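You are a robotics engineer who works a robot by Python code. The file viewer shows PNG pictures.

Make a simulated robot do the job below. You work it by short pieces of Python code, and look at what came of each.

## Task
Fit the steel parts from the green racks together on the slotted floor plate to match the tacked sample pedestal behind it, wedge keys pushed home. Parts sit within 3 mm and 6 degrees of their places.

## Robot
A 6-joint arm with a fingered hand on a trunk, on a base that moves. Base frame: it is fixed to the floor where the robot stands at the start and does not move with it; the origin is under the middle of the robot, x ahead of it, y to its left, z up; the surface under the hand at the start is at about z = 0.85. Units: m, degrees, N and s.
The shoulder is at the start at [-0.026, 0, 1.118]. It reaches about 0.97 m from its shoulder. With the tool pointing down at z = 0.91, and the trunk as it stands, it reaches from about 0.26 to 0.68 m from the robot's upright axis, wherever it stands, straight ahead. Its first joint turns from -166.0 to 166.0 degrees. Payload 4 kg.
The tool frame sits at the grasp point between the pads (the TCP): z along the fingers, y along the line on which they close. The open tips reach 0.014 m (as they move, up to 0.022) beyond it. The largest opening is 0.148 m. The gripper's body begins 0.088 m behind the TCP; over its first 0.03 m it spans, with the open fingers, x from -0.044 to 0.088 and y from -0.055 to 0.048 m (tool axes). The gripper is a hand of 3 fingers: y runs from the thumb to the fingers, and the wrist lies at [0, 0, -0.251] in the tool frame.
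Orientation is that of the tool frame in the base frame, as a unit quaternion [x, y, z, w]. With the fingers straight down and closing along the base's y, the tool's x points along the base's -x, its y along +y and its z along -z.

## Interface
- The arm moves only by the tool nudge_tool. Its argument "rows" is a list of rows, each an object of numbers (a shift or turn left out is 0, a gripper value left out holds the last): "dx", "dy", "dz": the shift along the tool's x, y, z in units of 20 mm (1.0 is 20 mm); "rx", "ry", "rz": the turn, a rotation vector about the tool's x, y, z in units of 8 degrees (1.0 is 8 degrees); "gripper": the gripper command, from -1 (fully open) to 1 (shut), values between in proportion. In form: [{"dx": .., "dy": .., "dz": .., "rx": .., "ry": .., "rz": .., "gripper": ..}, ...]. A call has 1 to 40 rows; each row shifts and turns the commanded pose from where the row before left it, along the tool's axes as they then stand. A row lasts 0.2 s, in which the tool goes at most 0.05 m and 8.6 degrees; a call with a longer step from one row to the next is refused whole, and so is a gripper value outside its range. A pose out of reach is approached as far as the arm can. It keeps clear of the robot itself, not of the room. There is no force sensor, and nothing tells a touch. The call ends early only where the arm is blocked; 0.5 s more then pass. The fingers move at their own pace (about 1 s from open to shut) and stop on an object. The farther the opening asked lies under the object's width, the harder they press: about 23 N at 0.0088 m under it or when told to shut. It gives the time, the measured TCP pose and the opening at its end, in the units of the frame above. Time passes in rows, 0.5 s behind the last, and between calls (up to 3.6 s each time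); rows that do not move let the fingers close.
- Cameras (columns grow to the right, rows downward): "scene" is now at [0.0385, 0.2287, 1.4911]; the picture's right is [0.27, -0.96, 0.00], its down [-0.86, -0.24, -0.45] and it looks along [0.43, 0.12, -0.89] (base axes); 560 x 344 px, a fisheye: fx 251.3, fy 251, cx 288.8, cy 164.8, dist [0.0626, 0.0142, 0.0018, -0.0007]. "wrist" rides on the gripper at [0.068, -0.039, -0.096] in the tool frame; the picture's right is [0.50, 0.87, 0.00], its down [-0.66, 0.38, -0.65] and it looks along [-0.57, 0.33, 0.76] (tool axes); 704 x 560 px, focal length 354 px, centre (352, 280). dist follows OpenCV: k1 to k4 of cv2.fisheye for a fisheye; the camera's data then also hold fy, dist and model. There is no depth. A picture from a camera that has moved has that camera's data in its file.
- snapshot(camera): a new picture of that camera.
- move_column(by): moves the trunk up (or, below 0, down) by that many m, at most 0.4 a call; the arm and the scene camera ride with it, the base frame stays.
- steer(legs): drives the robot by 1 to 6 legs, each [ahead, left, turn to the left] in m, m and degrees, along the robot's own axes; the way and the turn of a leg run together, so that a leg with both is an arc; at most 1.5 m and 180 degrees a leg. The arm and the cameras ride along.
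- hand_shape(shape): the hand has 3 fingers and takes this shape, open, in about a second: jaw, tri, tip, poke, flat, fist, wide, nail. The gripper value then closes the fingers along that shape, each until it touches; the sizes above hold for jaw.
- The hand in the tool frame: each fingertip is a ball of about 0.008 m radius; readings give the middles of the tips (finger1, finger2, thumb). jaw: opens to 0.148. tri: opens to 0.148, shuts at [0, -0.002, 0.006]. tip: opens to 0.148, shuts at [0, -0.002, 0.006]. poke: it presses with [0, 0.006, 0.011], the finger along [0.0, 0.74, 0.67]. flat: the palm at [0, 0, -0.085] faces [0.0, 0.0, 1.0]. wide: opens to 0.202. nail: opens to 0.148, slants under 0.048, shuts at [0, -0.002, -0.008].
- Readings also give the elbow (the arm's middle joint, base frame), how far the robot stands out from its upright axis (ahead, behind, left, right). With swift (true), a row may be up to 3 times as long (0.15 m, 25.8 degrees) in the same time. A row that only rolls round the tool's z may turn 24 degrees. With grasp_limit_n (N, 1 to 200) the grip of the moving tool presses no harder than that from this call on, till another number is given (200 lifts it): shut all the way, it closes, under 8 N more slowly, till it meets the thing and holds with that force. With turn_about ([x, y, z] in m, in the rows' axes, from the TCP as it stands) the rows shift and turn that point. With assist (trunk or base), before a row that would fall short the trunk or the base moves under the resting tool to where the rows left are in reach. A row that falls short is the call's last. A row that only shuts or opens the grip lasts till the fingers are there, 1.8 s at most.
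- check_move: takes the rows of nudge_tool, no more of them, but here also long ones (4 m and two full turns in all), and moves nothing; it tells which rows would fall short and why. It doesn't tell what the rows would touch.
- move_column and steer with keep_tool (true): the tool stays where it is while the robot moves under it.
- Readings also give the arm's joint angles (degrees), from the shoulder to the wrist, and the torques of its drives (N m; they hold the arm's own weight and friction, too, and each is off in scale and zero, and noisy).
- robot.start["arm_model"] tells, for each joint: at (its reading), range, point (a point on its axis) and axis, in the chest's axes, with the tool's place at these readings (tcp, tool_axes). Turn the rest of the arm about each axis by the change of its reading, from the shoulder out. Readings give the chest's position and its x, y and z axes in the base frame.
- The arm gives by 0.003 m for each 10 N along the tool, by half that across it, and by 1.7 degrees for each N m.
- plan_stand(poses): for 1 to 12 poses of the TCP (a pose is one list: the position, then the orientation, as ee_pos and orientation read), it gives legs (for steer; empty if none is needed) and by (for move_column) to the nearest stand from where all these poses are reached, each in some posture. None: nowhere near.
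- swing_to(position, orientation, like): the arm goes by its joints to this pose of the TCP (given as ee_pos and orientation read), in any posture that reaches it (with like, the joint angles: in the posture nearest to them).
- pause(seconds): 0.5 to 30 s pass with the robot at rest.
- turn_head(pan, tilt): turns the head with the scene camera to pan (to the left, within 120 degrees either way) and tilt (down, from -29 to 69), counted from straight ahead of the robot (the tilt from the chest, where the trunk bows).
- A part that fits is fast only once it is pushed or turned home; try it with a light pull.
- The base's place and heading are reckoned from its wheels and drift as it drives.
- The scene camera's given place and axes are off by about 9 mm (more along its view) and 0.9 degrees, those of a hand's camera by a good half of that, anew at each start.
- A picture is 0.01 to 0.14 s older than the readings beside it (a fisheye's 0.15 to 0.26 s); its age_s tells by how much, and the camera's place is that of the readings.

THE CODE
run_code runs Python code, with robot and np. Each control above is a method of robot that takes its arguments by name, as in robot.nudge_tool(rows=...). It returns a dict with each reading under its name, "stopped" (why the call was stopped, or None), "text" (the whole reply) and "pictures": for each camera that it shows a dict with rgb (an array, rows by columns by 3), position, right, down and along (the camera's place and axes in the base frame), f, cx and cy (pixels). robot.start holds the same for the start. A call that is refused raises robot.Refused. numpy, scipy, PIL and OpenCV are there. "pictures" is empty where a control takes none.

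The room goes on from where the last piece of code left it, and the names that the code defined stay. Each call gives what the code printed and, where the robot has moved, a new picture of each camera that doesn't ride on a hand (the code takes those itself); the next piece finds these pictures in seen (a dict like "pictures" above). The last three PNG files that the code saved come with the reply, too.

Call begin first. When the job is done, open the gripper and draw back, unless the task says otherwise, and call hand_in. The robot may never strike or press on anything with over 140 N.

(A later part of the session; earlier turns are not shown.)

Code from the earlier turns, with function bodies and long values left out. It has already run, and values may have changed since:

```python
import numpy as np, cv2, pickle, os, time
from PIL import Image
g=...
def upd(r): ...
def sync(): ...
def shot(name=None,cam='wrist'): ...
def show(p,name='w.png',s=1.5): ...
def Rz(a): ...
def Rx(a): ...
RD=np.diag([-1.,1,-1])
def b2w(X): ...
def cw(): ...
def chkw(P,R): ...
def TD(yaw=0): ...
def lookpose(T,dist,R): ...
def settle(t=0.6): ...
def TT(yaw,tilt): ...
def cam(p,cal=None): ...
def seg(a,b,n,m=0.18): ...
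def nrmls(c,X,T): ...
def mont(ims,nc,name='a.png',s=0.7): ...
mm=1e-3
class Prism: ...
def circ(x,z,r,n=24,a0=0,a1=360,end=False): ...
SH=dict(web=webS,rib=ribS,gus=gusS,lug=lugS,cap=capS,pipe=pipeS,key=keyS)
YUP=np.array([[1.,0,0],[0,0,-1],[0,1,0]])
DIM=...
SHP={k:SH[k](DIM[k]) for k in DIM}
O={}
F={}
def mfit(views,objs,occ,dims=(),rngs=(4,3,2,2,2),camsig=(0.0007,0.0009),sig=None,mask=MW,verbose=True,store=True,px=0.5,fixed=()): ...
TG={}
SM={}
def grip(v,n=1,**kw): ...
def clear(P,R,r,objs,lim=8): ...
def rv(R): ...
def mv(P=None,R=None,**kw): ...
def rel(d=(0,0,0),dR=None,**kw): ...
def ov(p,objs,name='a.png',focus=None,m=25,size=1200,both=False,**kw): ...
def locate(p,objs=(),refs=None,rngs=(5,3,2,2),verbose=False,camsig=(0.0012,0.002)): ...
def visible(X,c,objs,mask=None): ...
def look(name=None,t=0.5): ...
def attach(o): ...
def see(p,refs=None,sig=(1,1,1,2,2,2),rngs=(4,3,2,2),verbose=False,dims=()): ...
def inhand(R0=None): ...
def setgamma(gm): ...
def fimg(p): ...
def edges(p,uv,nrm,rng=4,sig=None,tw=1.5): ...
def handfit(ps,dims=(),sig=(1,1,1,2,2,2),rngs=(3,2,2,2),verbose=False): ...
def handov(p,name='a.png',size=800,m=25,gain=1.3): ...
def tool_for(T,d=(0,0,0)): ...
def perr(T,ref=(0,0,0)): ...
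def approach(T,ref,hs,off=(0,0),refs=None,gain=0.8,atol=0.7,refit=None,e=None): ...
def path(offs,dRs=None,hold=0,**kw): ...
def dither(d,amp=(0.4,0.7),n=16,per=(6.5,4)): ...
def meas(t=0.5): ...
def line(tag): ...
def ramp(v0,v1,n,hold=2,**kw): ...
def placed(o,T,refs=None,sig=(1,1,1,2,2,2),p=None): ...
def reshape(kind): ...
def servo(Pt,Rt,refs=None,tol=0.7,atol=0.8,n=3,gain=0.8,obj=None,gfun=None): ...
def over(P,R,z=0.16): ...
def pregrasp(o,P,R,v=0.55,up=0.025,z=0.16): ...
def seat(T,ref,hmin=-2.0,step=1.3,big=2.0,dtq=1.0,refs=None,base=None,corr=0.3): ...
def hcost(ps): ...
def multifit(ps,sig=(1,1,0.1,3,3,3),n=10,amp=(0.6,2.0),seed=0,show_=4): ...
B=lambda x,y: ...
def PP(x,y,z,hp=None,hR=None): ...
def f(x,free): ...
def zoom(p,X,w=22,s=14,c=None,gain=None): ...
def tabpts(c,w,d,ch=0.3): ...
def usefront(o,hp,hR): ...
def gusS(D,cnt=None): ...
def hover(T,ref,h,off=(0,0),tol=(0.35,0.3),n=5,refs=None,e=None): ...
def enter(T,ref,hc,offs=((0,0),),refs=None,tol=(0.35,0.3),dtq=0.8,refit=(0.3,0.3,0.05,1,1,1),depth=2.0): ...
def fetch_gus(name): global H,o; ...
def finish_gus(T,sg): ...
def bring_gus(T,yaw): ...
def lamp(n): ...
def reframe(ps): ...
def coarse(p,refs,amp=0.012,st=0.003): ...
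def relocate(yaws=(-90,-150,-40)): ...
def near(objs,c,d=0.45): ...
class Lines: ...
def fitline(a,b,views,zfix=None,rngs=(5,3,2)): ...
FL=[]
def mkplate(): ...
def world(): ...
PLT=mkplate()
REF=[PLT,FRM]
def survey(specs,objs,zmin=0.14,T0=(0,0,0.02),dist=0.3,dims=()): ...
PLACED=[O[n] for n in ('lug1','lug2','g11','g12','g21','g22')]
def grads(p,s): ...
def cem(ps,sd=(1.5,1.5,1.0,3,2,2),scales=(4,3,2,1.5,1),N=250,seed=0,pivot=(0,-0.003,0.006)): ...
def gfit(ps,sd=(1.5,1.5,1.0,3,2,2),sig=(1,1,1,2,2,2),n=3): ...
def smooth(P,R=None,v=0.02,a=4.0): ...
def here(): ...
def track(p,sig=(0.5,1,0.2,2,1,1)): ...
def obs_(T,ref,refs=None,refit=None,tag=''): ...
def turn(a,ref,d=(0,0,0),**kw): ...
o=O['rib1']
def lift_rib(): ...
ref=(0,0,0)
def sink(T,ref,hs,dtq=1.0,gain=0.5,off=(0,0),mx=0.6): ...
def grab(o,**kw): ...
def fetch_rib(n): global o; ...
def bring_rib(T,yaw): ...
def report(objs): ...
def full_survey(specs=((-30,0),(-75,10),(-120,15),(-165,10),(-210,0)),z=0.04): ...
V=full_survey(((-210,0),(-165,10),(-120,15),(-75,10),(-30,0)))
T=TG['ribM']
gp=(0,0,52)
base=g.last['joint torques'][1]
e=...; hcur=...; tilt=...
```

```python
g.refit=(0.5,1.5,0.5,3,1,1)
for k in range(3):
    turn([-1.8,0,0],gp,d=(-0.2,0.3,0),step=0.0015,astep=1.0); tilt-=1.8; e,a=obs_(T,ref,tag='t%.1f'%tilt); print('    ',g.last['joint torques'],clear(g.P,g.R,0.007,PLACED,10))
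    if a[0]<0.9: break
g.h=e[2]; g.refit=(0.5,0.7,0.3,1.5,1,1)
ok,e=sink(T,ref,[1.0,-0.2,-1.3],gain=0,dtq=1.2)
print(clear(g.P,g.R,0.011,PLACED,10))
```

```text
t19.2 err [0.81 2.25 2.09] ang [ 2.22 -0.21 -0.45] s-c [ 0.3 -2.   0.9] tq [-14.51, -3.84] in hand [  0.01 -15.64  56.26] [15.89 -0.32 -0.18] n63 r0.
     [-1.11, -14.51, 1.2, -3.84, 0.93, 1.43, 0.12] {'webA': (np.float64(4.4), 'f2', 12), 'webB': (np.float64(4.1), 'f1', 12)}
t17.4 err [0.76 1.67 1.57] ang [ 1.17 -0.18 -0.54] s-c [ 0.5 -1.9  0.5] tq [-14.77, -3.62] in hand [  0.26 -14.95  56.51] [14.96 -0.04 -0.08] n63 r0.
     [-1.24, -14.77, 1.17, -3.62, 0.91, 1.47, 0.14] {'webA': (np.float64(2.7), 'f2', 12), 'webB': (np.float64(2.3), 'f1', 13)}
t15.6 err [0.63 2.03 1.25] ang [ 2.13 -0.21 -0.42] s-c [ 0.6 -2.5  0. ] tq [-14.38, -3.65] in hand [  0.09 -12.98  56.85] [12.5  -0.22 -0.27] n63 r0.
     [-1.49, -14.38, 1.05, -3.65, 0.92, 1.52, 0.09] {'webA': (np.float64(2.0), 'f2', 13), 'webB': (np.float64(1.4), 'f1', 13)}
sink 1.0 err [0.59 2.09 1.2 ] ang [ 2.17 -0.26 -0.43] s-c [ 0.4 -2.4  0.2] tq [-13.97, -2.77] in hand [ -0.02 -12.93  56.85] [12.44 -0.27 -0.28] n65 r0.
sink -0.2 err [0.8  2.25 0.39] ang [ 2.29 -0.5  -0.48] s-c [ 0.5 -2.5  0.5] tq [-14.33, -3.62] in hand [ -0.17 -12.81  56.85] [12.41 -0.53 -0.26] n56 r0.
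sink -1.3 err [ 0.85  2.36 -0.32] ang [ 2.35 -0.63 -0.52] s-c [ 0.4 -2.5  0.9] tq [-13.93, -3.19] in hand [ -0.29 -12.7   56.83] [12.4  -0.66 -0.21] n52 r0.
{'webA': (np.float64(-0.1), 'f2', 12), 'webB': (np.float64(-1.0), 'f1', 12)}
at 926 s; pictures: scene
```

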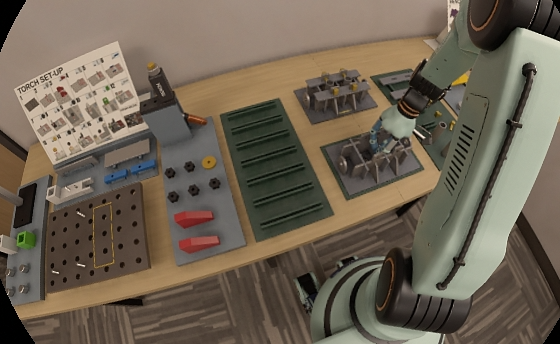

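```python
turn([4,0,0],gp,d=(0,0.3,0.5),step=0.0015,astep=1.5)
r=grip(0.8,n=3); print(r['fingertips'],r['joint torques']); p=placed(o,T,refs=g.refs,sig=(1,2,1,2,1,1))
rel([0,0,0.012],step=0.003); rel([0,-0.005,0.04],step=0.006); p=placed(o,T,refs=g.refs,sig=(1,2,1,2,1,1))
PLACED.append(o); g.refs=REF+PLACED
rel([0,0,0.06],step=0.02)
V=full_survey()
ov(V[1],PLACED+REF,focus=[PLT]+PLACED,m=10,size=1100);
```

```text
[[0.0116, 0.0052, 0.0036], [-0.0099, 0.0063, 0.0044], [-0.0001, -0.0153, 0.0056]] [-0.62, -15.26, 1.14, -3.85, 0.53, 0.93, 0.21]
rib3 -> ribM off [ 0.42  2.48 -0.43] ang [ 2.67 -0.46 -0.18] (80, 0.21846289973661037) sd [0.23 0.65 0.28]
rib3 -> ribM off [0.38 2.04 0.23] ang [ 2.76 -0.14 -0.25] (74, 0.23503462936612915) sd [0.21 0.45 0.79]
lug1   [  0.5 116.4   0.2] [ 0.4 -0.6 -1.1] 551 0.29
lug2   [   0.5 -116.4   -0. ] [-0.4  0.2 -0.1] 500 0.24
g11    [55.8 35.4 -0.3] [0.2 0.1 0.1] 354 0.25
g12    [ 55.9 -35.6  -0.8] [-0.1  0.2  1.3] 404 0.24
g21    [-55.8  35.3  -0.6] [-0.1 -0.4 -0.1] 378 0.14
g22    [-55.4 -35.   -0.9] [ 0.1 -0.6 -0. ] 392 0.15
webA   [34.9  0.3  0. ] [0.  0.1 0.1] 1179 0.31
webB   [-35.    0.3  -0. ] [-0.   0.1  0.1] 1231 0.31
rib1   [ 0.3 69.5 -0.1] [-0.8 -0.3 -0.1] 471 0.27
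rib2   [  0.3 -69.5  -0.4] [ 0.1 -0.1  0.1] 464 0.36
rib3   [ 0.4  1.3 -0.1] [ 1.2 -0.2  0.1] 590 0.34
at 947 s; pictures: scene, a.png
```

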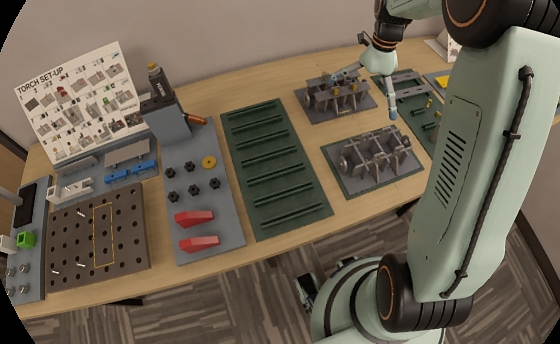

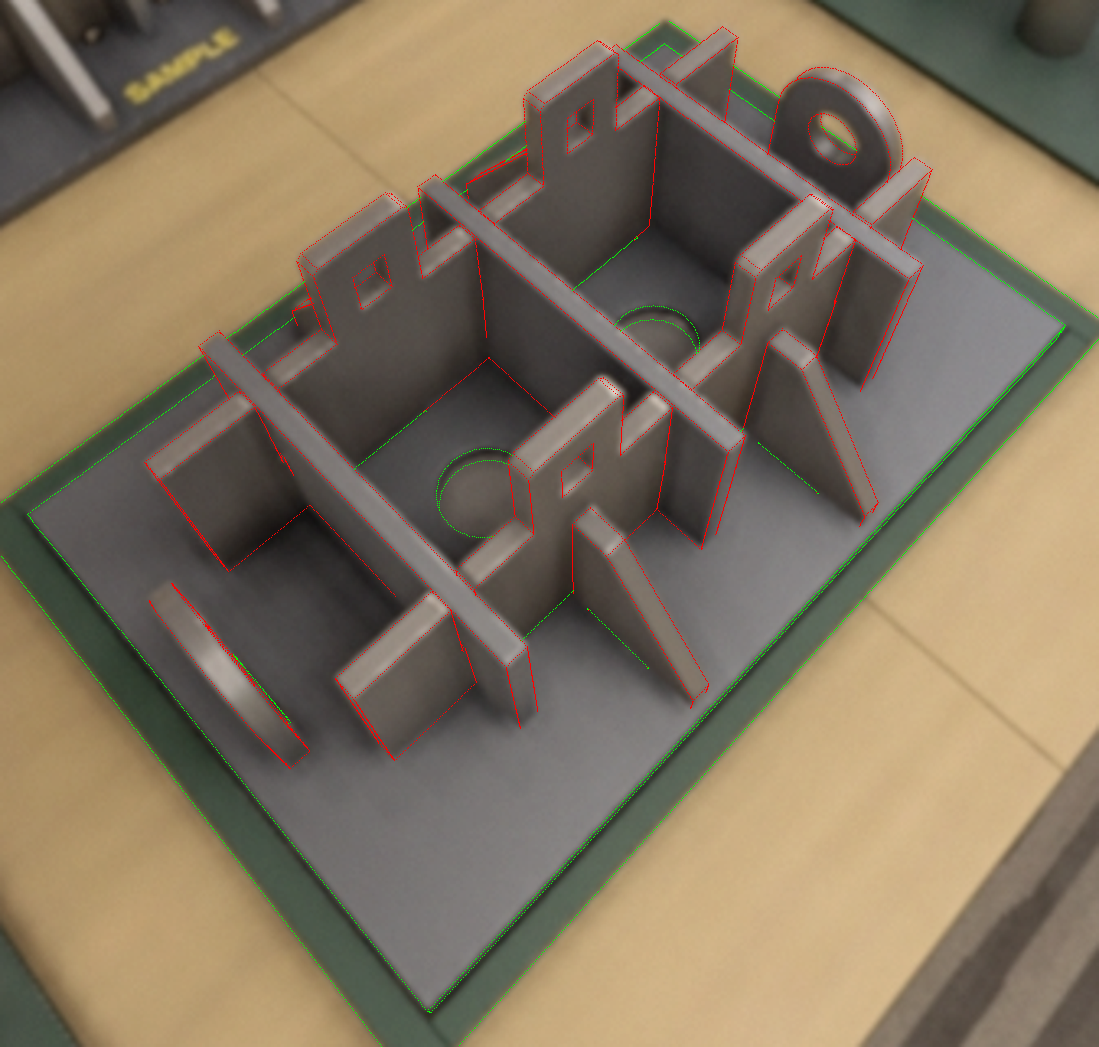

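```python
def save():
    pickle.dump(dict(DIM=DIM,O={n:(o.p,o.R) for n,o in O.items()},F={n:(o.p,o.R) for n,o in F.items()},SM={n:(o.p,o.R) for n,o in SM.items()},cal=g.cal,Oo=g.O,W=g.W,d=g.d,HT=g.HT,HR=g.HR,bias=g.bias,FL=FL),open('state.pk','wb'))
save()
over([0.05,0.1],TD(-150),0.19); over([0.05,0.27],TD(-90),0.19)
r=upd(robot.steer(legs=[[0.0,-0.37,0]])); print(r['stopped'],r['robot x, y, heading'],b2w(list(r['robot x, y, heading'][:2])+[0]),r['chest position']); settle(1); sync()
def relocate(yaws=(-90,-40,10)):
    ps=[]
    for y in yaws:
        P,R=lookpose([0,0,0.03],0.31,TT(y,10))
        mv(P,R,astep=8); p=look(t=1); print(coarse(p,REF+PLACED,amp=0.015)); p['keep']=True; locate(p,[],REF+PLACED,camsig=(0.003,0.01),verbose=True); p['keep']=False; ps.append(p)
    reframe(ps); return ps
ps=relocate(); ov(ps[1],near(world(),cam(ps[1])),focus=[PLT],m=10,size=1000);
```

```text
None [0.2194, -0.0231, 7.8] [-0.3266 -0.1885 -0.8565] [0.165, -0.0339, 1.1224]
(np.float64(2.368619521839764), np.float64(-0.002999999999999989), np.float64(0.004000000000000017))
n 1659 med 0.23

(np.float64(2.493929323614731), np.float64(-0.001999999999999988), np.float64(0.005000000000000018))
n 1552 med 0.23

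(np.float64(2.3931501028629074), np.float64(-0.001999999999999988), np.float64(0.005000000000000018))
n 1703 med 0.32

rot [ 0.03 -0.   -0.12]
t [[-2.   4.3 -0.2]
 [-2.   4.6  0.4]
 [-2.3  4.2 -0.2]]
seen-cmd [[ 0.9 -2.6 -0.2]
 [ 0.5 -3.1 -0.8]
 [ 1.4 -2.5 -1.4]]
at 965 s; pictures: scene, a.png
```

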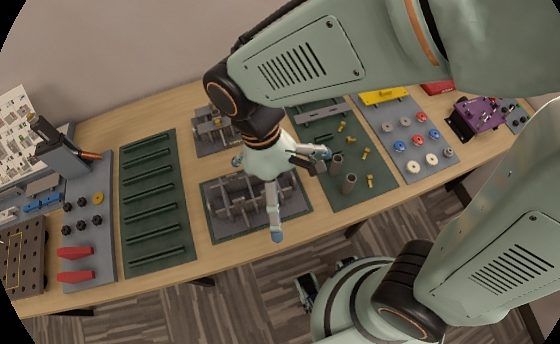

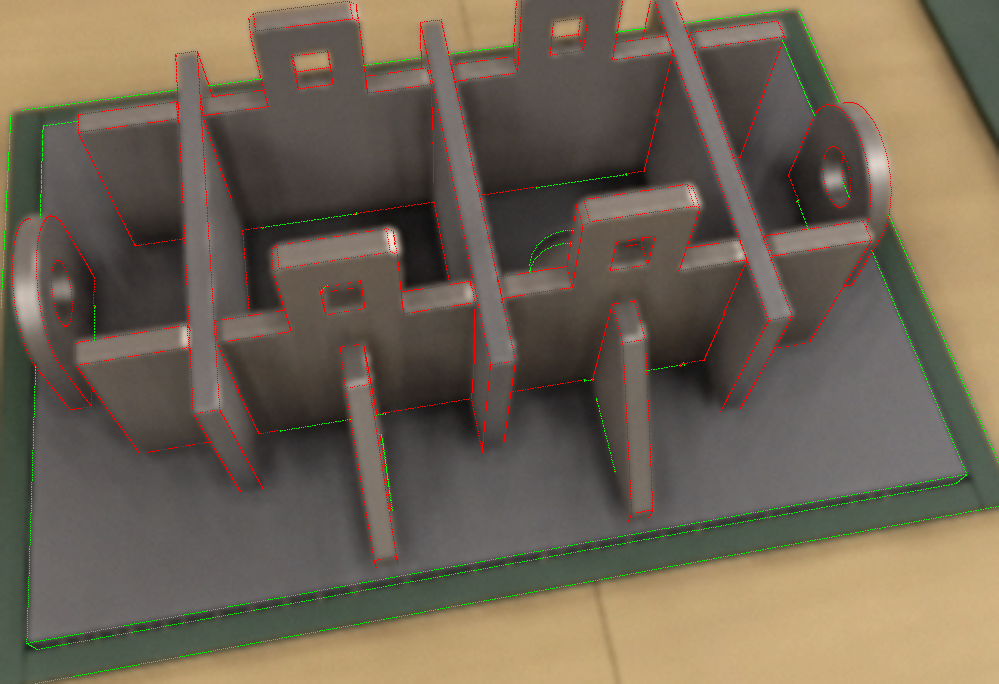

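```python
import inspect
print(g.last['text'])
print(here(), rv(cw()[1]@RD.T))
for k in O: print(k, np.round(O[k].p*1000,1), np.round(rv(O[k].R),1))
print(DIM)
print([ (k,np.round(v.p*1000,1)) for k,v in F.items()])
print([ (k,np.round(v.p*1000,1)) for k,v in SM.items()])
p=look(); show(p,'w.png',1.5)
r=robot.snapshot(camera='scene'); show(r['pictures']['scene'],'s.png',2.2)
```

```text
time: 965.0
ee_pos: [0.4465, 0.139, 1.044]
orientation: [-0.158, 0.983, -0.056, -0.07]
gripper_width: 0.2012
shape: wide
fingertips: [[0.095, 0.0561, -0.0119], [-0.0963, 0.055, -0.0116], [0.0004, -0.109, -0.0142]]
joint angles: [-29.8, -3.6, 0.0, 127.8, -6.8, 59.0, -66.6]
joint torques: [-0.71, -8.0, 1.21, -6.54, 0.09, 0.26, 0.11]
elbow: [0.2585, -0.0129, 1.4901]
trunk travel left (down, up): [-0.269, 0.048]
robot x, y, heading: [0.2194, -0.0227, 7.8]
stands out: [0.344, 0.282, 0.35, 0.26]
chest position: [0.165, -0.032, 1.1219]
chest axes: [[0.9812, 0.1342, -0.1388], [-0.1356, 0.9908, 0.0], [0.1375, 0.0188, 0.9903]]
head pan, tilt: [-19.9, 60.1]
[-0.079  -0.06    0.1872] [-5.7342  8.2074  9.8549]
webA [34.9  0.3  0. ] [ -0.    0.1 -89.9]
webB [-35.    0.3  -0. ] [ -0.1   0.1 -89.9]
rib1 [ 0.3 69.5 -0.1] [-0.8 -0.3 -0.1]
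rib2 [  0.3 -69.5  -0.4] [   0.2    0.1 -179.9]
rib3 [ 0.4  1.3 -0.1] [ 1.2 -0.2  0.1]
g11 [55.8 35.4 -0.3] [0.2 0.1 0.1]
g12 [ 55.9 -35.6  -0.8] [-0.1  0.2  1.3]
g21 [-55.8  35.3  -0.6] [ -0.6   0.2 179.9]
g22 [-55.4 -35.   -0.9] [ -1.   -0.2 179.9]
lug1 [  0.5 116.4   0.2] [ 0.4 -0.6 -1.1]
lug2 [   0.5 -116.4   -0. ] [  0.4   0.7 179.9]
cap1 [ 200.2 -300.4   11.5] [ 69.9 -69.8 -69. ]
cap2 [ 280.5 -300.4   11.4] [ 69.9 -69.7 -69.1]
pipe1 [ -74.4 -245.4   -2.9] [90. -0.  0.]
pipe2 [ -10.5 -236.9   -3. ] [90.1  0.  -0. ]
key1 [ -71.2 -324.6   -2.8] [  0.1   0.  165.8]
key2 [  14.2 -360.5   -2.8] [ -0.   -0.1 130.6]
key3 [  74.4 -335.3   -2.8] [  0.   -0.1 -95.8]
key4 [ 133.6 -337.1   -2.6] [ -0.   -0.  127.8]
{'web': {'L': np.float64(99.93945228713434), 'H': 59.8, 'T': np.float64(90.02642855476329), 'tw': np.float64(27.534976720112798), 'sw': 6.8, 'sd': 29.6, 'hw': np.float64(9.472753275451621), 'h0': np.float64(65.54360963286756), 'h1': np.float64(79.00414135023975), 'bw': 29.5, 'bd': 7.6, 't': 6.1}, 'rib': {'L': np.float64(55.072216800069484), 'H': 59.7, 'sw': 6.6, 'sd': 31, 't': 6.1}, 'gus': {'x0': -17, 'x1': np.float64(26.04274052902544), 'x2': np.float64(-5.776759840725878), 'H': np.float64(49.83828003165484), 'h1': np.float64(8.367224171388358), 'bw': 21.8, 'bd': 7.3, 't': 5.9}, 'lug': {'r': np.float64(21.737300864498806), 'hc': 29.9, 'hh': 30.05, 'rh': np.float64(9.289542145616469), 'bw': 23.6, 'bd': 7.6, 't': np.float64(6.0735799943239925)}, 'cap': {'L': np.float64(100.1052249527866), 'W': np.float64(18.24167283366355), 'sl': np.float64(28.62329581268847), 'sw': 6.3, 't': 5.8}, 'pipe': {'ro': np.float64(13.644161964506988), 'ri': np.float64(10.149838559101433), 'H': np.float64(85.33136012269273)}, 'key': {'hl': np.float64(10.866737054675069), 'hw': np.float64(13.644233296450595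), 'hh': np.float64(21.14740443836908), 'bl': np.float64(21.670624204119974), 'bw': np.float64(8.251560748452757), 'b0': np.float64(10.004099966682285), 'b1': np.float64(6.370718499560939)}}
[('bar0-1', array([-91.1, 299.8,  -2.2])), ('bar01', array([-78.1, 299.4,  -2.3])), ('bar1-1', array([-26.3, 299.6,  -2.2])), ('bar11', array([-13.3, 299.7,  -2.4])), ('bar2-1', array([ 38.8, 299.4,  -2.7])), ('bar21', array([ 51.4, 299.5,  -2.6])), ('bar3-1', array([103.7, 299.4,  -2.7])), ('bar31', array([116.7, 299.5,  -3. ])), ('bar4-1', array([168.6, 299.2,  -2.9])), ('bar41', array([181.6, 299.3,  -3.1])), ('bar5-1', array([234.5, 299. ,  -4.4])), ('bar51', array([248.7, 299.4,  -3.4])), ('bar6-1', array([299.4, 301.3,  -4. ])), ('bar61', array([313.7, 300. ,  -3.5])), ('lbar0-1', array([  33.1, -261.6,   -3.5])), ('lbar01', array([  46.2, -261.5,   -3.2])), ('lbar1-1', array([ 103.2, -261.6,   -3.4])), ('lbar11', array([ 116.2, -261.2,   -3.3])), ('bear-1', array([ 244.9, -370.7,   -2.7])), ('bear1', array([ 242.6, -230.2,   -2.2]))]
[('webN', array([235.1,  -0. ,   0.1])), ('capN', array([235.2,  -0.2,  60.8])), ('gusNR', array([215.2, -35.1,  -0.1])), ('keyNR', array([232.2, -35.2,  66.9])), ('gusNL', array([215. ,  35.2,  -0.1])), ('keyNL', array([232.1,  34.9,  66.9])), ('webF', array([305.5,  -0.1,  -0.4])), ('capF', array([305.2,  -0.1,  60.6])), ('gusFR', array([325.6, -34.3,   0.7])), ('keyFR', array([308.4, -35.2,  66.9])), ('gusFL', array([325.7,  35.4,   1.1])), ('keyFL', array([308.4,  34.9,  67. ])), ('lugR', array([ 270.2, -116.2,    0.1])), ('pipeR', array([270.3, -35.1,  -5.1])), ('ribR', array([270.2, -70.1,  -0.7])), ('lugL', array([270.1, 116.2,   0.4])), ('pipeL', array([270.2,  34.8,  -5. ])), ('ribL', array([270.1,  69.9,  -0.4])), ('ribM', array([270.1,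   0.2,  -0.6]))]
at 966 s; pictures: scene, w.png, s.png
```

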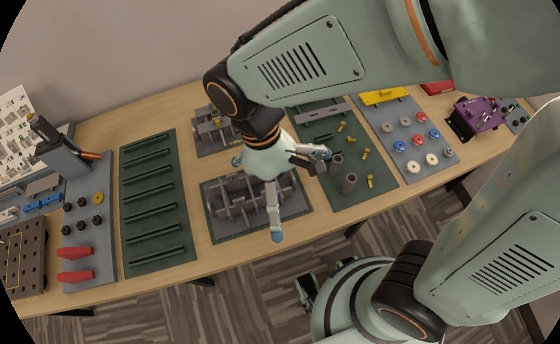

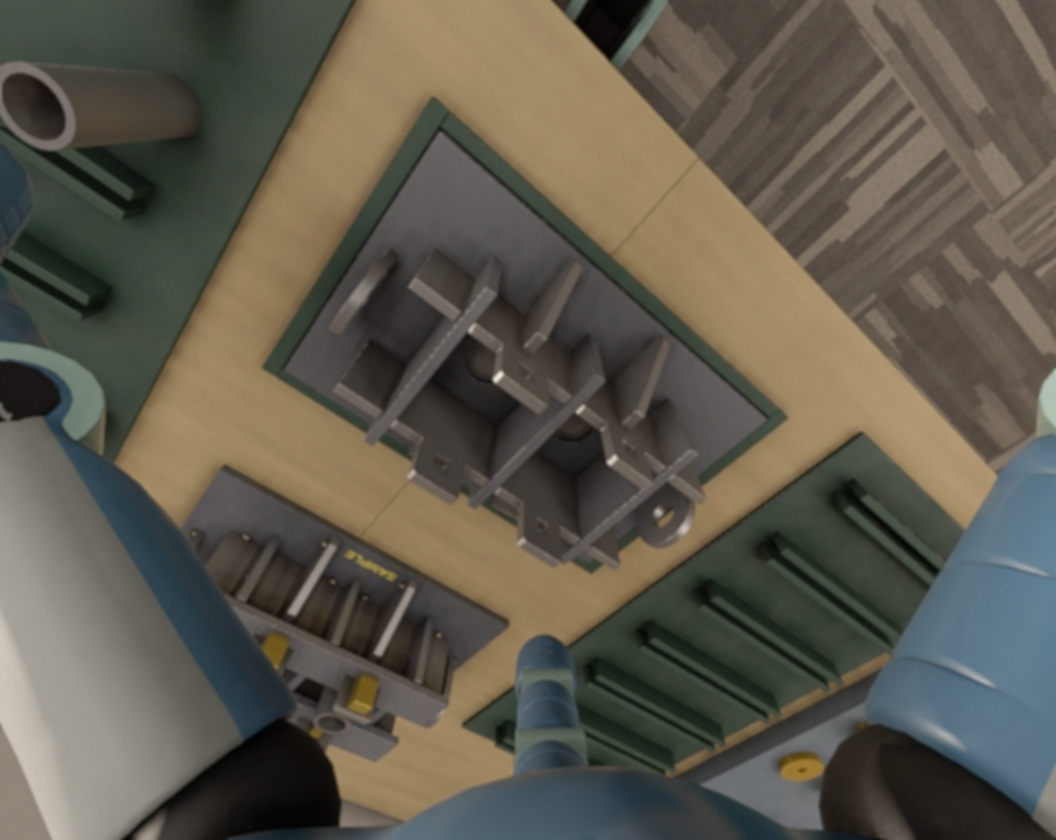

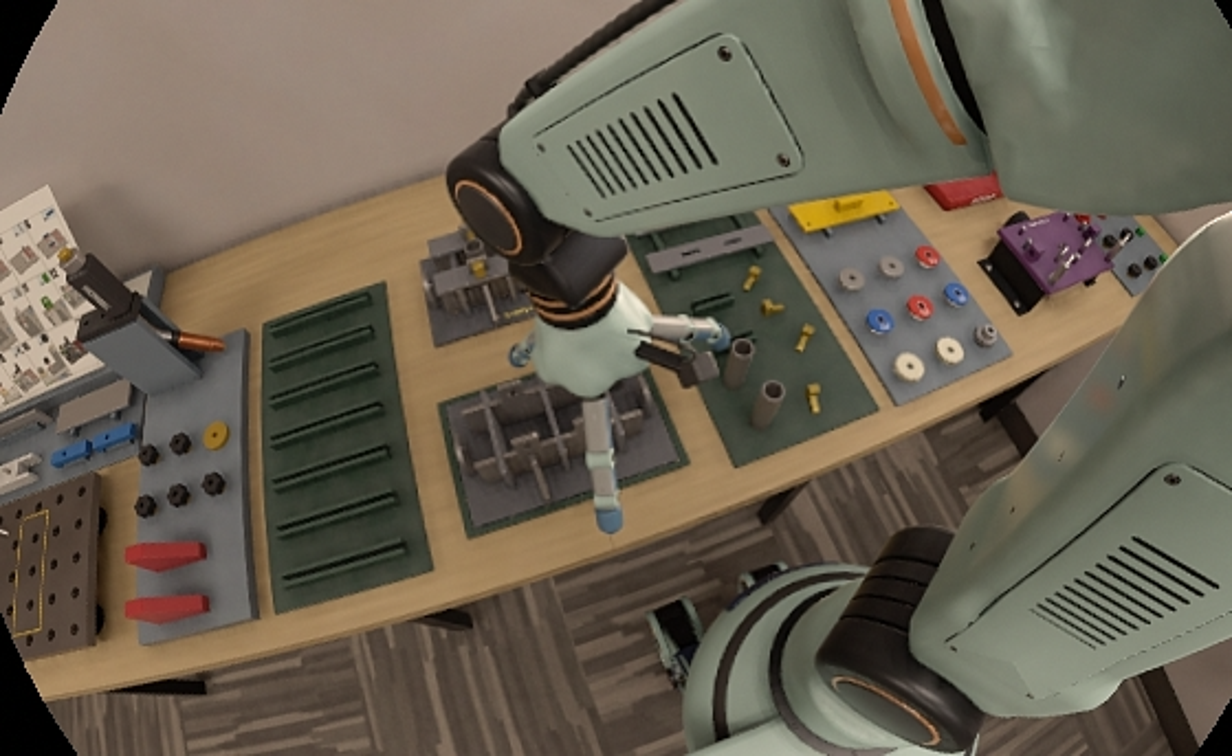

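```python
src='''
class PipeShape:
    def __init__(s,D):
        s.ro,s.ri,s.H=D['ro']*mm,D['ri']*mm,D['H']*mm
        s.prs=[Prism([circ(0,0,D['ro']-0.05,48),circ(0,0,D['ri']+0.05,48)],D['H'],0)]; s.cnt=None; s.setview(np.array([0.1,0.2,0]))
    def setview(s,C):
        s.C=C; a=np.arange(48)*2*np.pi/48; X=[];T=[];L=[]
        for r,y in ((s.ro,0),(s.ro,s.H),(s.ri,s.H)):
            x=np.c_[r*np.cos(a),np.full(48,y),r*np.sin(a)]; X.append(x); T.append(np.c_[-np.sin(a),0*a,np.cos(a)]); L+=list(zip(x,np.roll(x,-1,0)))
        d=np.hypot(C[0],C[2]); b=np.arctan2(C[2],C[0]); w=np.arccos(min(0.99,s.ro/max(d,1e-6)))
        for t in (b-w,b+w):
            q=np.array([s.ro*np.cos(t),0,s.ro*np.sin(t)]); x,tt=seg(q,q+[0,s.H,0],32,0.03); X.append(x); T.append(tt); L.append((q,q+[0,s.H,0]))
        s.X=np.vstack(X); s.T=np.vstack(T); s.L=np.array(L)
def pipeS(D,cnt=None):
    sh=PipeShape(D)
    if cnt is not None or 'pipe' in SHP and hasattr(SHP['pipe'],'C'): sh.setview(SHP['pipe'].C)
    return sh
SH['pipe']=pipeS
def sv(o,c):
    if hasattr(o.shape,'setview'): o.shape.setview((c[0]-o.p)@o.R)
def measure(p,c,o,occ,rng,mask,thr=2.5):
    sv(o,c)
    X,T=o.pts(); k=np.where(visible(X,c,occ,mask))[0]
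    if hasattr(o,'use'): k=k[o.use[k]]
    if len(k)==0: return k,None,None,None,None
    uv,n=nrmls(c,X[k],T[k]); off,st=edges(p,uv,n,rng,tw=1.2); ok=st>thr
    return k[ok],uv[ok],n[ok],off[ok],st[ok]
'''
open('h28.py','w').write(src); exec(src)
s=open('h7.py').read(); i=s.index('def overlay'); j=s.index('def polymask')
src2=s[i:j].replace("        L=o.shape.L;","        sv(o,c); L=o.shape.L;")
open('h29.py','w').write(src2); exec(src2)
DIM['pipe'].update(ro=13.52,ri=10.06); reshape('pipe')
print(g.d*1000)
for k,T_ in TG.items():
    if T_.kind in('pipe','cap','key'): print(k,np.round(T_.p*1000,1),np.round(rv(T_.R),1))
for nm in ('pipe1','pipe2'):
    for yaw in (0,-180):
        print(nm,yaw,chkw(O[nm].p+[0,0,0.0868],TD(yaw))[:150])
for nm in ('pipeL','pipeR'):
  for dep in (3,4.5,6):
    for zb in (-5,-2,0):
        P=np.array([0,TG[nm].p[1],(zb+85.3-dep+6)*mm])
        print(nm,dep,zb,[ (r_,clear(P,TD(0),r_*mm,PLACED,5)) for r_ in (20,23)])
```

```text
[ 34.9873  45.039   30.5227   6.69    55.6539  35.0837  22.4626   6.4583 116.0578  24.2728   6.3953  35.0005  13.7728]
capN [-35.   0.  60.] [ 69.3 -69.3 -69.3]
keyNR [-38.7 -35.   66. ] [0. 0. 0.]
keyNL [-38.7  35.   66. ] [0. 0. 0.]
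capF [35.  0. 60.] [ 69.3 -69.3 -69.3]
keyFR [ 38.7 -35.   66. ] [  0.   0. 180.]
keyFL [38.7 35.  66. ] [  0.   0. 180.]
pipeR [  0. -35.  -4.] [90.  0.  0.]
pipeL [ 0. 35. -4.] [90.  0.  0.]
pipe1 0 every row is in reach
fingertips at the last pose, as now bent (base frame): [[0.379, -0.007, 0.951], [0.568, 0.022, 0.952], [0.498, -0.154, 0.953]]
pipe1 -180 would fall short: row 6, 7, 8, 9 (row 6: joint 6 at its end (1 is at the shoulder); short by 0.025 m and 20.0 degrees; another posture of the arm reac
pipe2 0 every row is in reach
fingertips at the last pose, as now bent (base frame): [[0.441, 0.011, 0.951], [0.629, 0.04, 0.952], [0.559, -0.136, 0.953]]
pipe2 -180 would fall short: row 6, 7, 8, 9 (row 6: joint 6 at its end (1 is at the shoulder); short by 0.026 m and 20.0 degrees; another posture of the arm reac
pipeL 3 -5 [(20, {'webA': (np.float64(-3.9), 'f2', 6), 'webB': (np.float64(-3.9), 'f1', 6)}), (23, {'webA': (np.float64(-4.8), 'f2', 5), 'webB': (np.float64(-4.8), 'f1', 5)})]
pipeL 3 -2 [(20, {'webA': (np.float64(-2.4), 'f2', 5), 'webB': (np.float64(-2.4), 'f1', 5)}), (23, {'webA': (np.float64(-3.7), 'f2', 5), 'webB': (np.float64(-3.7), 'f1', 5)})]
pipeL 3 0 [(20, {'webA': (np.float64(-1.6), 'f2', 5), 'webB': (np.float64(-1.6), 'f1', 5)}), (23, {'webA': (np.float64(-2.9), 'f2', 4), 'webB': (np.float64(-2.9), 'f1', 4)})]
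pipeL 4.5 -5 [(20, {'webA': (np.float64(-4.4), 'f2', 6), 'webB': (np.float64(-4.5), 'f1', 6)}), (23, {'webA': (np.float64(-4.9), 'f2', 6), 'webB': (np.float64(-4.9), 'f1', 6)})]
pipeL 4.5 -2 [(20, {'webA': (np.float64(-3.1), 'f2', 6), 'webB': (np.float64(-3.2), 'f1', 6)}), (23, {'webA': (np.float64(-4.4), 'f2', 5), 'webB': (np.float64(-4.5), 'f1', 5)})]
pipeL 4.5 0 [(20, {'webA': (np.float64(-2.2), 'f2', 5), 'webB': (np.float64(-2.3), 'f1', 5)}), (23, {'webA': (np.float64(-3.4), 'f2', 4), 'webB': (np.float64(-3.4), 'f1', 4)})]
pipeL 6 -5 [(20, {'webA': (np.float64(-4.9), 'f2', 7), 'webB': (np.float64(-4.9), 'f1', 7)}), (23, {'webA': (np.float64(-5.0), 'f2', 6), 'webB': (np.float64(-5.1), 'f1', 6)})]
pipeL 6 -2 [(20, {'webA': (np.float64(-3.9), 'f2', 6), 'webB': (np.float64(-3.9), 'f1', 6)}), (23, {'webA': (np.float64(-4.8), 'f2', 5), 'webB': (np.float64(-4.8), 'f1', 5)})]
pipeL 6 0 [(20, {'webA': (np.float64(-2.9), 'f2', 6), 'webB': (np.float64(-2.9), 'f1', 6)}), (23, {'webA': (np.float64(-4.2), 'f2', 5), 'webB': (np.float64(-4.2), 'f1', 5)})]
pipeR 3 -5 [(20, {'webA': (np.float64(-3.8), 'f2', 6), 'webB': (np.float64(-4.0), 'f1', 6)}), (23, {'webA': (np.float64(-4.7), 'f2', 5), 'webB': (np.float64(-4.9), 'f1', 5)})]
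pipeR 3 -2 [(20, {'webA': (np.float64(-2.3), 'f2', 5), 'webB': (np.float64(-2.5), 'f1', 5)}), (23, {'webA': (np.float64(-3.6), 'f2', 5), 'webB': (np.float64(-3.7), 'f1', 5)})]
pipeR 3 0 [(20, {'webA': (np.float64(-1.5), 'f2', 5), 'webB': (np.float64(-1.7), 'f1', 5)}), (23, {'webA': (np.float64(-2.8), 'f2', 4), 'webB': (np.float64(-3.0), 'f1', 4)})]
pipeR 4.5 -5 [(20, {'webA': (np.float64(-4.3), 'f2', 6), 'webB': (np.float64(-4.6), 'f1', 6)}), (23, {'webA': (np.float64(-4.9), 'f2', 6), 'webB': (np.float64(-5.0), 'f1', 6)})]
pipeR 4.5 -2 [(20, {'webA': (np.float64(-3.1), 'f2', 6), 'webB': (np.float64(-3.2), 'f1', 6)}), (23, {'webA': (np.float64(-4.4), 'f2', 5), 'webB': (np.float64(-4.5), 'f1', 5)})]
pipeR 4.5 0 [(20, {'webA': (np.float64(-2.1), 'f2', 5), 'webB': (np.float64(-2.3), 'f1', 5)}), (23, {'webA': (np.float64(-3.3), 'f2', 5), 'webB': (np.float64(-3.5), 'f1', 4)})]
pipeR 6 -5 [(20, {'webA': (np.float64(-4.8), 'f2', 7), 'webB': (np.float64(-4.9), 'f1', 7)}), (23, {'webA': (np.float64(-5.0), 'f2', 6), 'webB': (np.float64(-5.1), 'f1', 6)})]
pipeR 6 -2 [(20, {'webA': (np.float64(-3.8), 'f2', 6), 'webB': (np.float64(-4.0), 'f1', 6)}), (23, {'webA': (np.float64(-4.7), 'f2', 5), 'webB': (np.float64(-4.9), 'f1', 5)})]
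pipeR 6 0 [(20, {'webA': (np.float64(-2.8), 'f2', 6), 'webB': (np.float64(-2.9), 'f1', 6)}), (23, {'webA': (np.float64(-4.1), 'f2', 5), 'webB': (np.float64(-4.3), 'f1', 5)})]
at 966 s; pictures: scene
```

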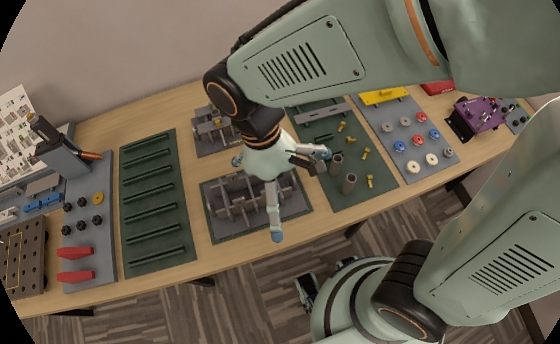

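```python
mv([-0.06,-0.10,0.2],TD(0))
ims=[]
for shp in ('flat','tip','tri','nail','jaw'):
    r=upd(robot.hand_shape(shape=shp)); print(shp,'open',r['gripper_width'],r['fingertips'])
    for v in (0.0,0.62):
        r=grip(v); print('  ',v,r['gripper_width'],r['fingertips'])
    p=shot(); ims.append(p['rgb'])
mont(ims,3,'a.png',0.7)
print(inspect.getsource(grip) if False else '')
```

```text
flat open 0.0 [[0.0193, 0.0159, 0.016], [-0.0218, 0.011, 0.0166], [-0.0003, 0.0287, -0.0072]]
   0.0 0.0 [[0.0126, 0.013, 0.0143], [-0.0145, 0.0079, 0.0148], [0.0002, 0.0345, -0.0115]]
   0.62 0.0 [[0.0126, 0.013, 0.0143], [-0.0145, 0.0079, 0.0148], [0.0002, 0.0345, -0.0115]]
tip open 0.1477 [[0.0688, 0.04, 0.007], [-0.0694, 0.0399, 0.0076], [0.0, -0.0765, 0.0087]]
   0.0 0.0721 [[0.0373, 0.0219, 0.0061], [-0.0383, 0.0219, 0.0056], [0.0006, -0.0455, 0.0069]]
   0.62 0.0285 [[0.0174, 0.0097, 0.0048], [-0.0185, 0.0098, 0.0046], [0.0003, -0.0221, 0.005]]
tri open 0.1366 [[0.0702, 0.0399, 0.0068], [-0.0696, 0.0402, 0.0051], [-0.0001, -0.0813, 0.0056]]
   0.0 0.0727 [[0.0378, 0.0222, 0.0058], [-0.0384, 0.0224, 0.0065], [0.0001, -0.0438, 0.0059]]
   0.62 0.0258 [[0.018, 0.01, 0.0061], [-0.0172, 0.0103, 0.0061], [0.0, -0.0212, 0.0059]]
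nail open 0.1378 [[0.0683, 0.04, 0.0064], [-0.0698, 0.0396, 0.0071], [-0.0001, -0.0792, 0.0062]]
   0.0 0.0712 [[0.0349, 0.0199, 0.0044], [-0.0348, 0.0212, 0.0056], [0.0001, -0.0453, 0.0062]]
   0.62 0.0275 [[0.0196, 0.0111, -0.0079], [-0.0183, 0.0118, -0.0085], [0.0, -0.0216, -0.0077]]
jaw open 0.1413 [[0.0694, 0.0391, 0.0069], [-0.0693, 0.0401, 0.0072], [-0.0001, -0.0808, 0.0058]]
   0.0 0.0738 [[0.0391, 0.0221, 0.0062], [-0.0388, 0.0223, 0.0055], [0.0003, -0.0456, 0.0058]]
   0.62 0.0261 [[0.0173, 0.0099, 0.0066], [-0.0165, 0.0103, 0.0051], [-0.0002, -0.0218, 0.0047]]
at 996 s; pictures: scene, a.png
```

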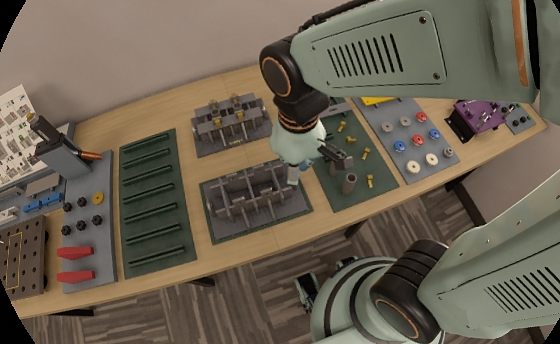

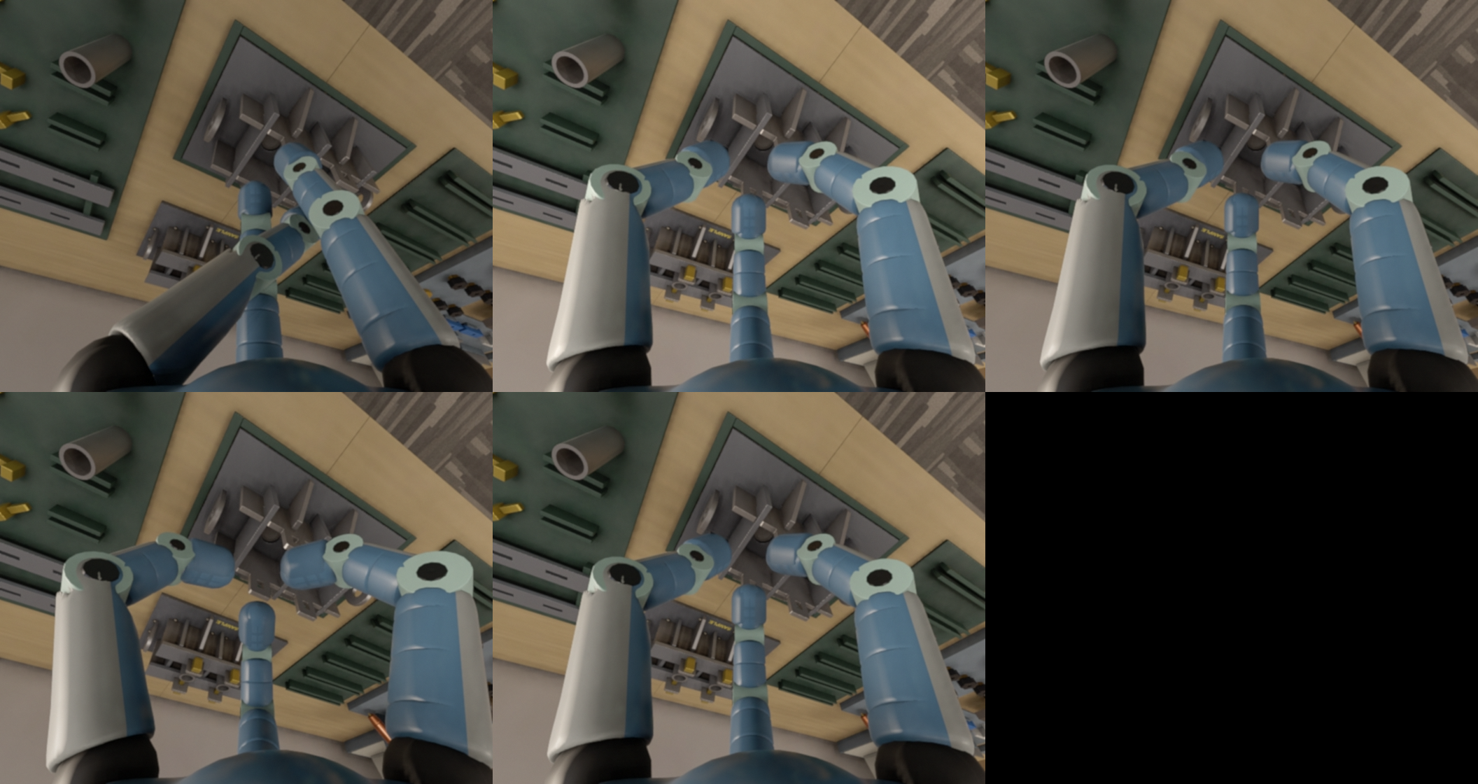

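```python
for tilt in (0,2,3,4,5,6):
  out=[]
  for dep in (4,6):
    for zb in (-3,-2):
        Rt=Rx(-tilt); P=np.array([0,0.035,zb*mm])+Rt@np.array([0,0,(85.3-dep+6)*mm])
        out.append([min([v[0] for v in clear(P,Rt@TD(0),r_*mm,PLACED,15).values()]).item() for r_ in (20,24)])
  print(tilt,out)
upd(robot.hand_shape(shape='wide'))
c0=(O['pipe1'].p+O['pipe2'].p)/2+[0.01,0,0.04]; vs=[]
for yaw,tilt in ((0,8),(-60,8),(-120,8),(40,8)):
    R=TT(yaw,tilt); P,R=lookpose(c0,0.27,R)
    t=chkw(P,R)
    if not t.startswith('every'): print(yaw,t[:200]); continue
    assert P[2]>0.14,P
    mv(P,R,astep=8); p=look(t=0.8); locate(p,[],[q for q in near(world(),cam(p)) if getattr(q,'kind','')!='pipe']); vs.append(p); print(yaw,np.round(P*1000),np.round((cam(p)[0]-cam(p,g.cal)[0])*1000,1))
for nm in ('pipe1','pipe2'): O[nm].sig=(2,2,0.3,0.2,0.2,0.01)
fx=[q for q in near(world(),cam(p)) if q not in (O['pipe1'],O['pipe2'])]
mfit(vs,[O['pipe1'],O['pipe2']],near(world(),cam(p)),dims=[('pipe','ro'),('pipe','ri'),('pipe','H')],fixed=fx,camsig=(0.0012,0.002))
ims=[cv2.resize(ov(p,[O['pipe1'],O['pipe2']],None,size=700),(600,600)) for p in vs]; mont(ims,2,'a.png',1)
```

```text
0 [[-3.4, -4.8], [-2.9, -4.4], [-4.3, -5.0], [-3.9, -5.0]]
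2 [[-1.7, -2.1], [-1.5, -2.1], [-2.3, -2.2], [-2.1, -2.2]]
3 [[-0.6, -0.8], [-0.5, -0.8], [-0.9, -0.9], [-0.8, -0.9]]
4 [[0.6, 0.6], [0.6, 0.6], [0.5, 0.5], [0.5, 0.5]]
5 [[1.9, 1.9], [1.9, 1.9], [1.8, 1.7], [1.8, 1.7]]
6 [[3.3, 3.2], [3.3, 3.2], [3.1, 3.0], [3.1, 3.0]]
0 [-105. -281.  158.] [-0.2  0.9 -0.8]
-60 [-103. -198.  158.] [-0.2  0.3 -2.6]
-120 [ -31. -159.  158.] [ 0.5  0.2 -0.4]
40 [ -62. -318.  158.] [-0.6  0.7 -2.4]
n 5751 med 0.27
pipe1 [ -74.5 -245.5   -2.9] rot [0.  0.1 0. ] sd [0.11 0.11 0.18] [0.08 0.08 0.01] 661 0.15
pipe2 [ -10.6 -237.2   -2.8] rot [-0. -0. -0.] sd [0.14 0.12 0.18] [0.09 0.1  0.01] 629 0.13
pipe.ro=13.47(0.03) pipe.ri=10.03(0.03) pipe.H=85.28(0.20)
at 1010 s; pictures: scene, a.png
```

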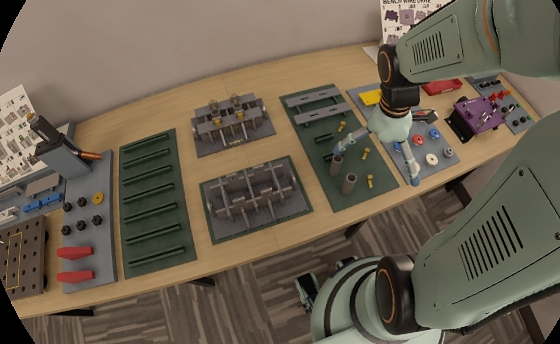

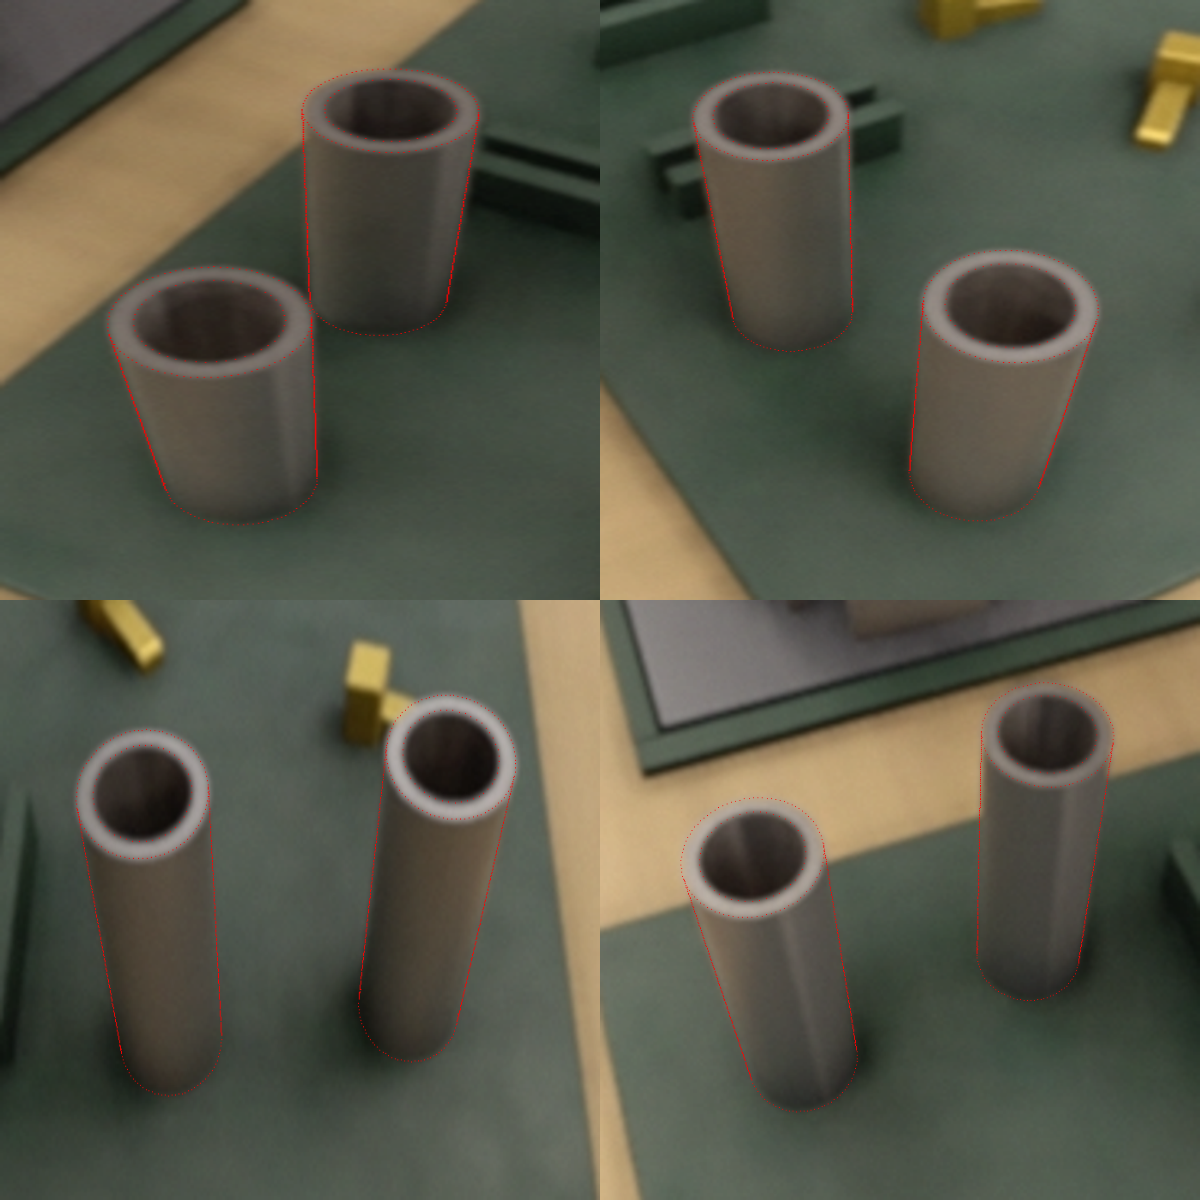

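```python
DIM['pipe'].update(ro=13.47,ri=10.03,H=85.2); reshape('pipe')
for nm in ('pipe1','pipe2'): O[nm].R=YUP.copy()
for nm in ('pipeL','pipeR'): TG[nm].p[2]=-0.005
o=O['pipe2']; R=TD(0); dep=6
mv([o.p[0],o.p[1],0.16],R,astep=8)
upd(robot.hand_shape(shape='jaw')); grip(0.48)
P=o.p+np.array([0,0,(85.2-dep+6)*mm])-R@np.array([0,-0.0012,0])
p=pregrasp(o,P,R,v=0.48,up=0.022)
print(g.last['fingertips'], np.round((o.p+[0,0,0.0852]-g.P)@g.R*1000,1))
ov(p,[O['pipe1'],O['pipe2']],focus=[o],m=90,size=700,both=True)
```

```text
clear {'pipe2': (np.float64(4.6), 'th', 0)}
 servo 0 [-0.6 -0.3  1.3] [-0.03  0.38  0.28] cam shift [-0.3  1.2 -1.3]
 servo 1 [-0.2  0.7  0.2] [-0.03  0.37  0.28] cam shift [-0.3 -0.1 -1.6]
 servo 0 [-0.6 -0.1 -0.6] [-0.07  0.33  0.26] cam shift [-1.1 -0.1 -0.7]
[[0.0243, 0.0141, 0.0057], [-0.0238, 0.0141, 0.0066], [-0.0007, -0.0272, 0.0059]] [ 0.6 -1.3  0.6]
at 1020 s; pictures: scene, a.png
```

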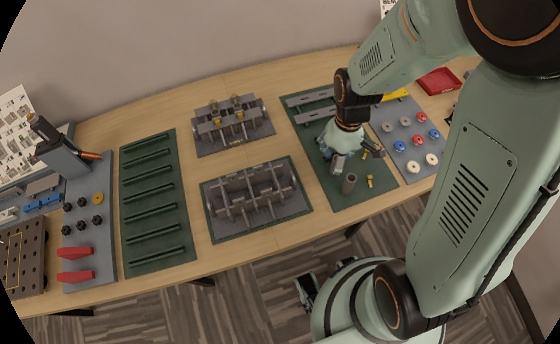

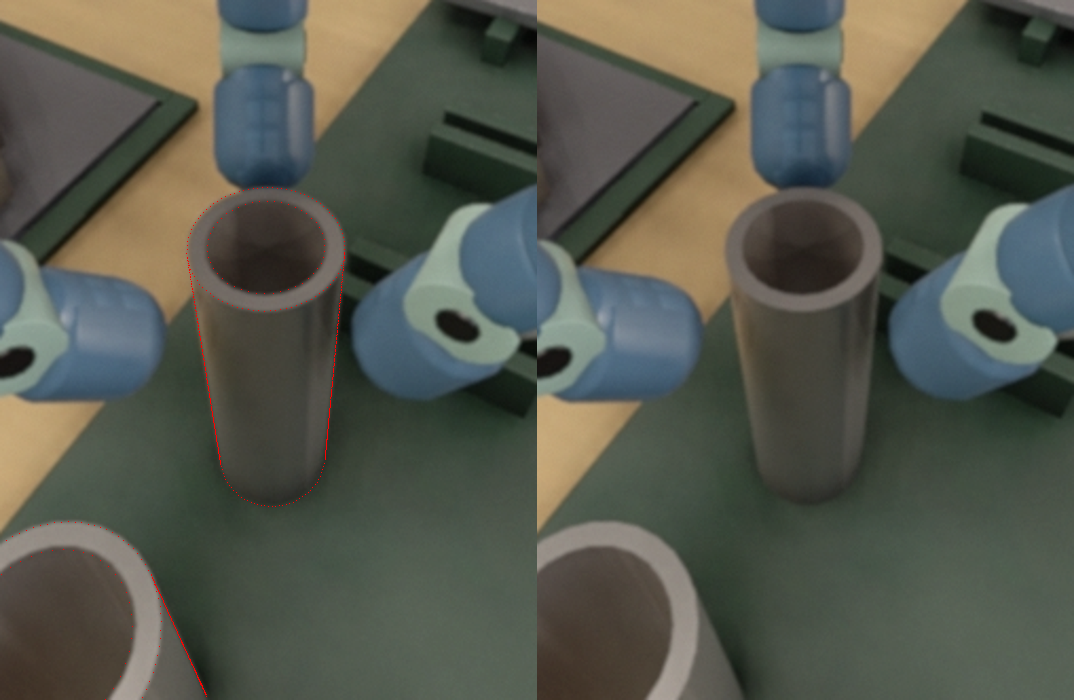

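```python
g.hR0=g.R.T@o.R; attach(o); g.hpre=g.hp.copy()
r=ramp(0.48,0.66,8); print(r['gripper_width'],r['fingertips'])
r=grip(1.0,n=3); print(r['gripper_width'],r['fingertips'])
p=look(); handfit([p],sig=(1.5,1.5,0.3,2,2,0.01),rngs=(5,4,3,2,2)); print(np.round(g.hpre*1000,2),inhand())
a=handov(p,None,size=500,m=40)
rel([0,0,0.012],step=0.004); p=look(); handfit([p],sig=(1.5,1.5,0.3,2,2,0.01),rngs=(5,4,3,2,2)); print(inhand(), g.last['fingertips'],g.last['joint torques'])
b=handov(p,None,size=500,m=40); Image.fromarray(np.hstack([a[:490],b[:490]])).save('a.png')
```

```text
0.0274 [[0.015, 0.0093, 0.0039], [-0.0161, 0.009, 0.0051], [-0.0003, -0.0202, 0.0056]]
0.0274 [[0.0153, 0.0076, 0.0045], [-0.0152, 0.0087, 0.0041], [0.0006, -0.0187, 0.004]]
[ 1.11 -1.36 85.76] in hand [ 0.62 -0.12 85.33] [-0.55  0.34  0.  ] n134 r0.31 sd [0.21 0.15 0.22]
in hand [ 0.59 -0.12 85.05] [-0.69  0.27 -0.  ] n135 r0.28 sd [0.26 0.17 0.23] [[0.0153, 0.0076, 0.0045], [-0.0152, 0.0087, 0.0041], [0.0006, -0.0187, 0.004]] [0.09, -10.52, 1.03, -5.47, 0.11, 0.05, 0.12]
at 1025 s; pictures: scene, a.png
```

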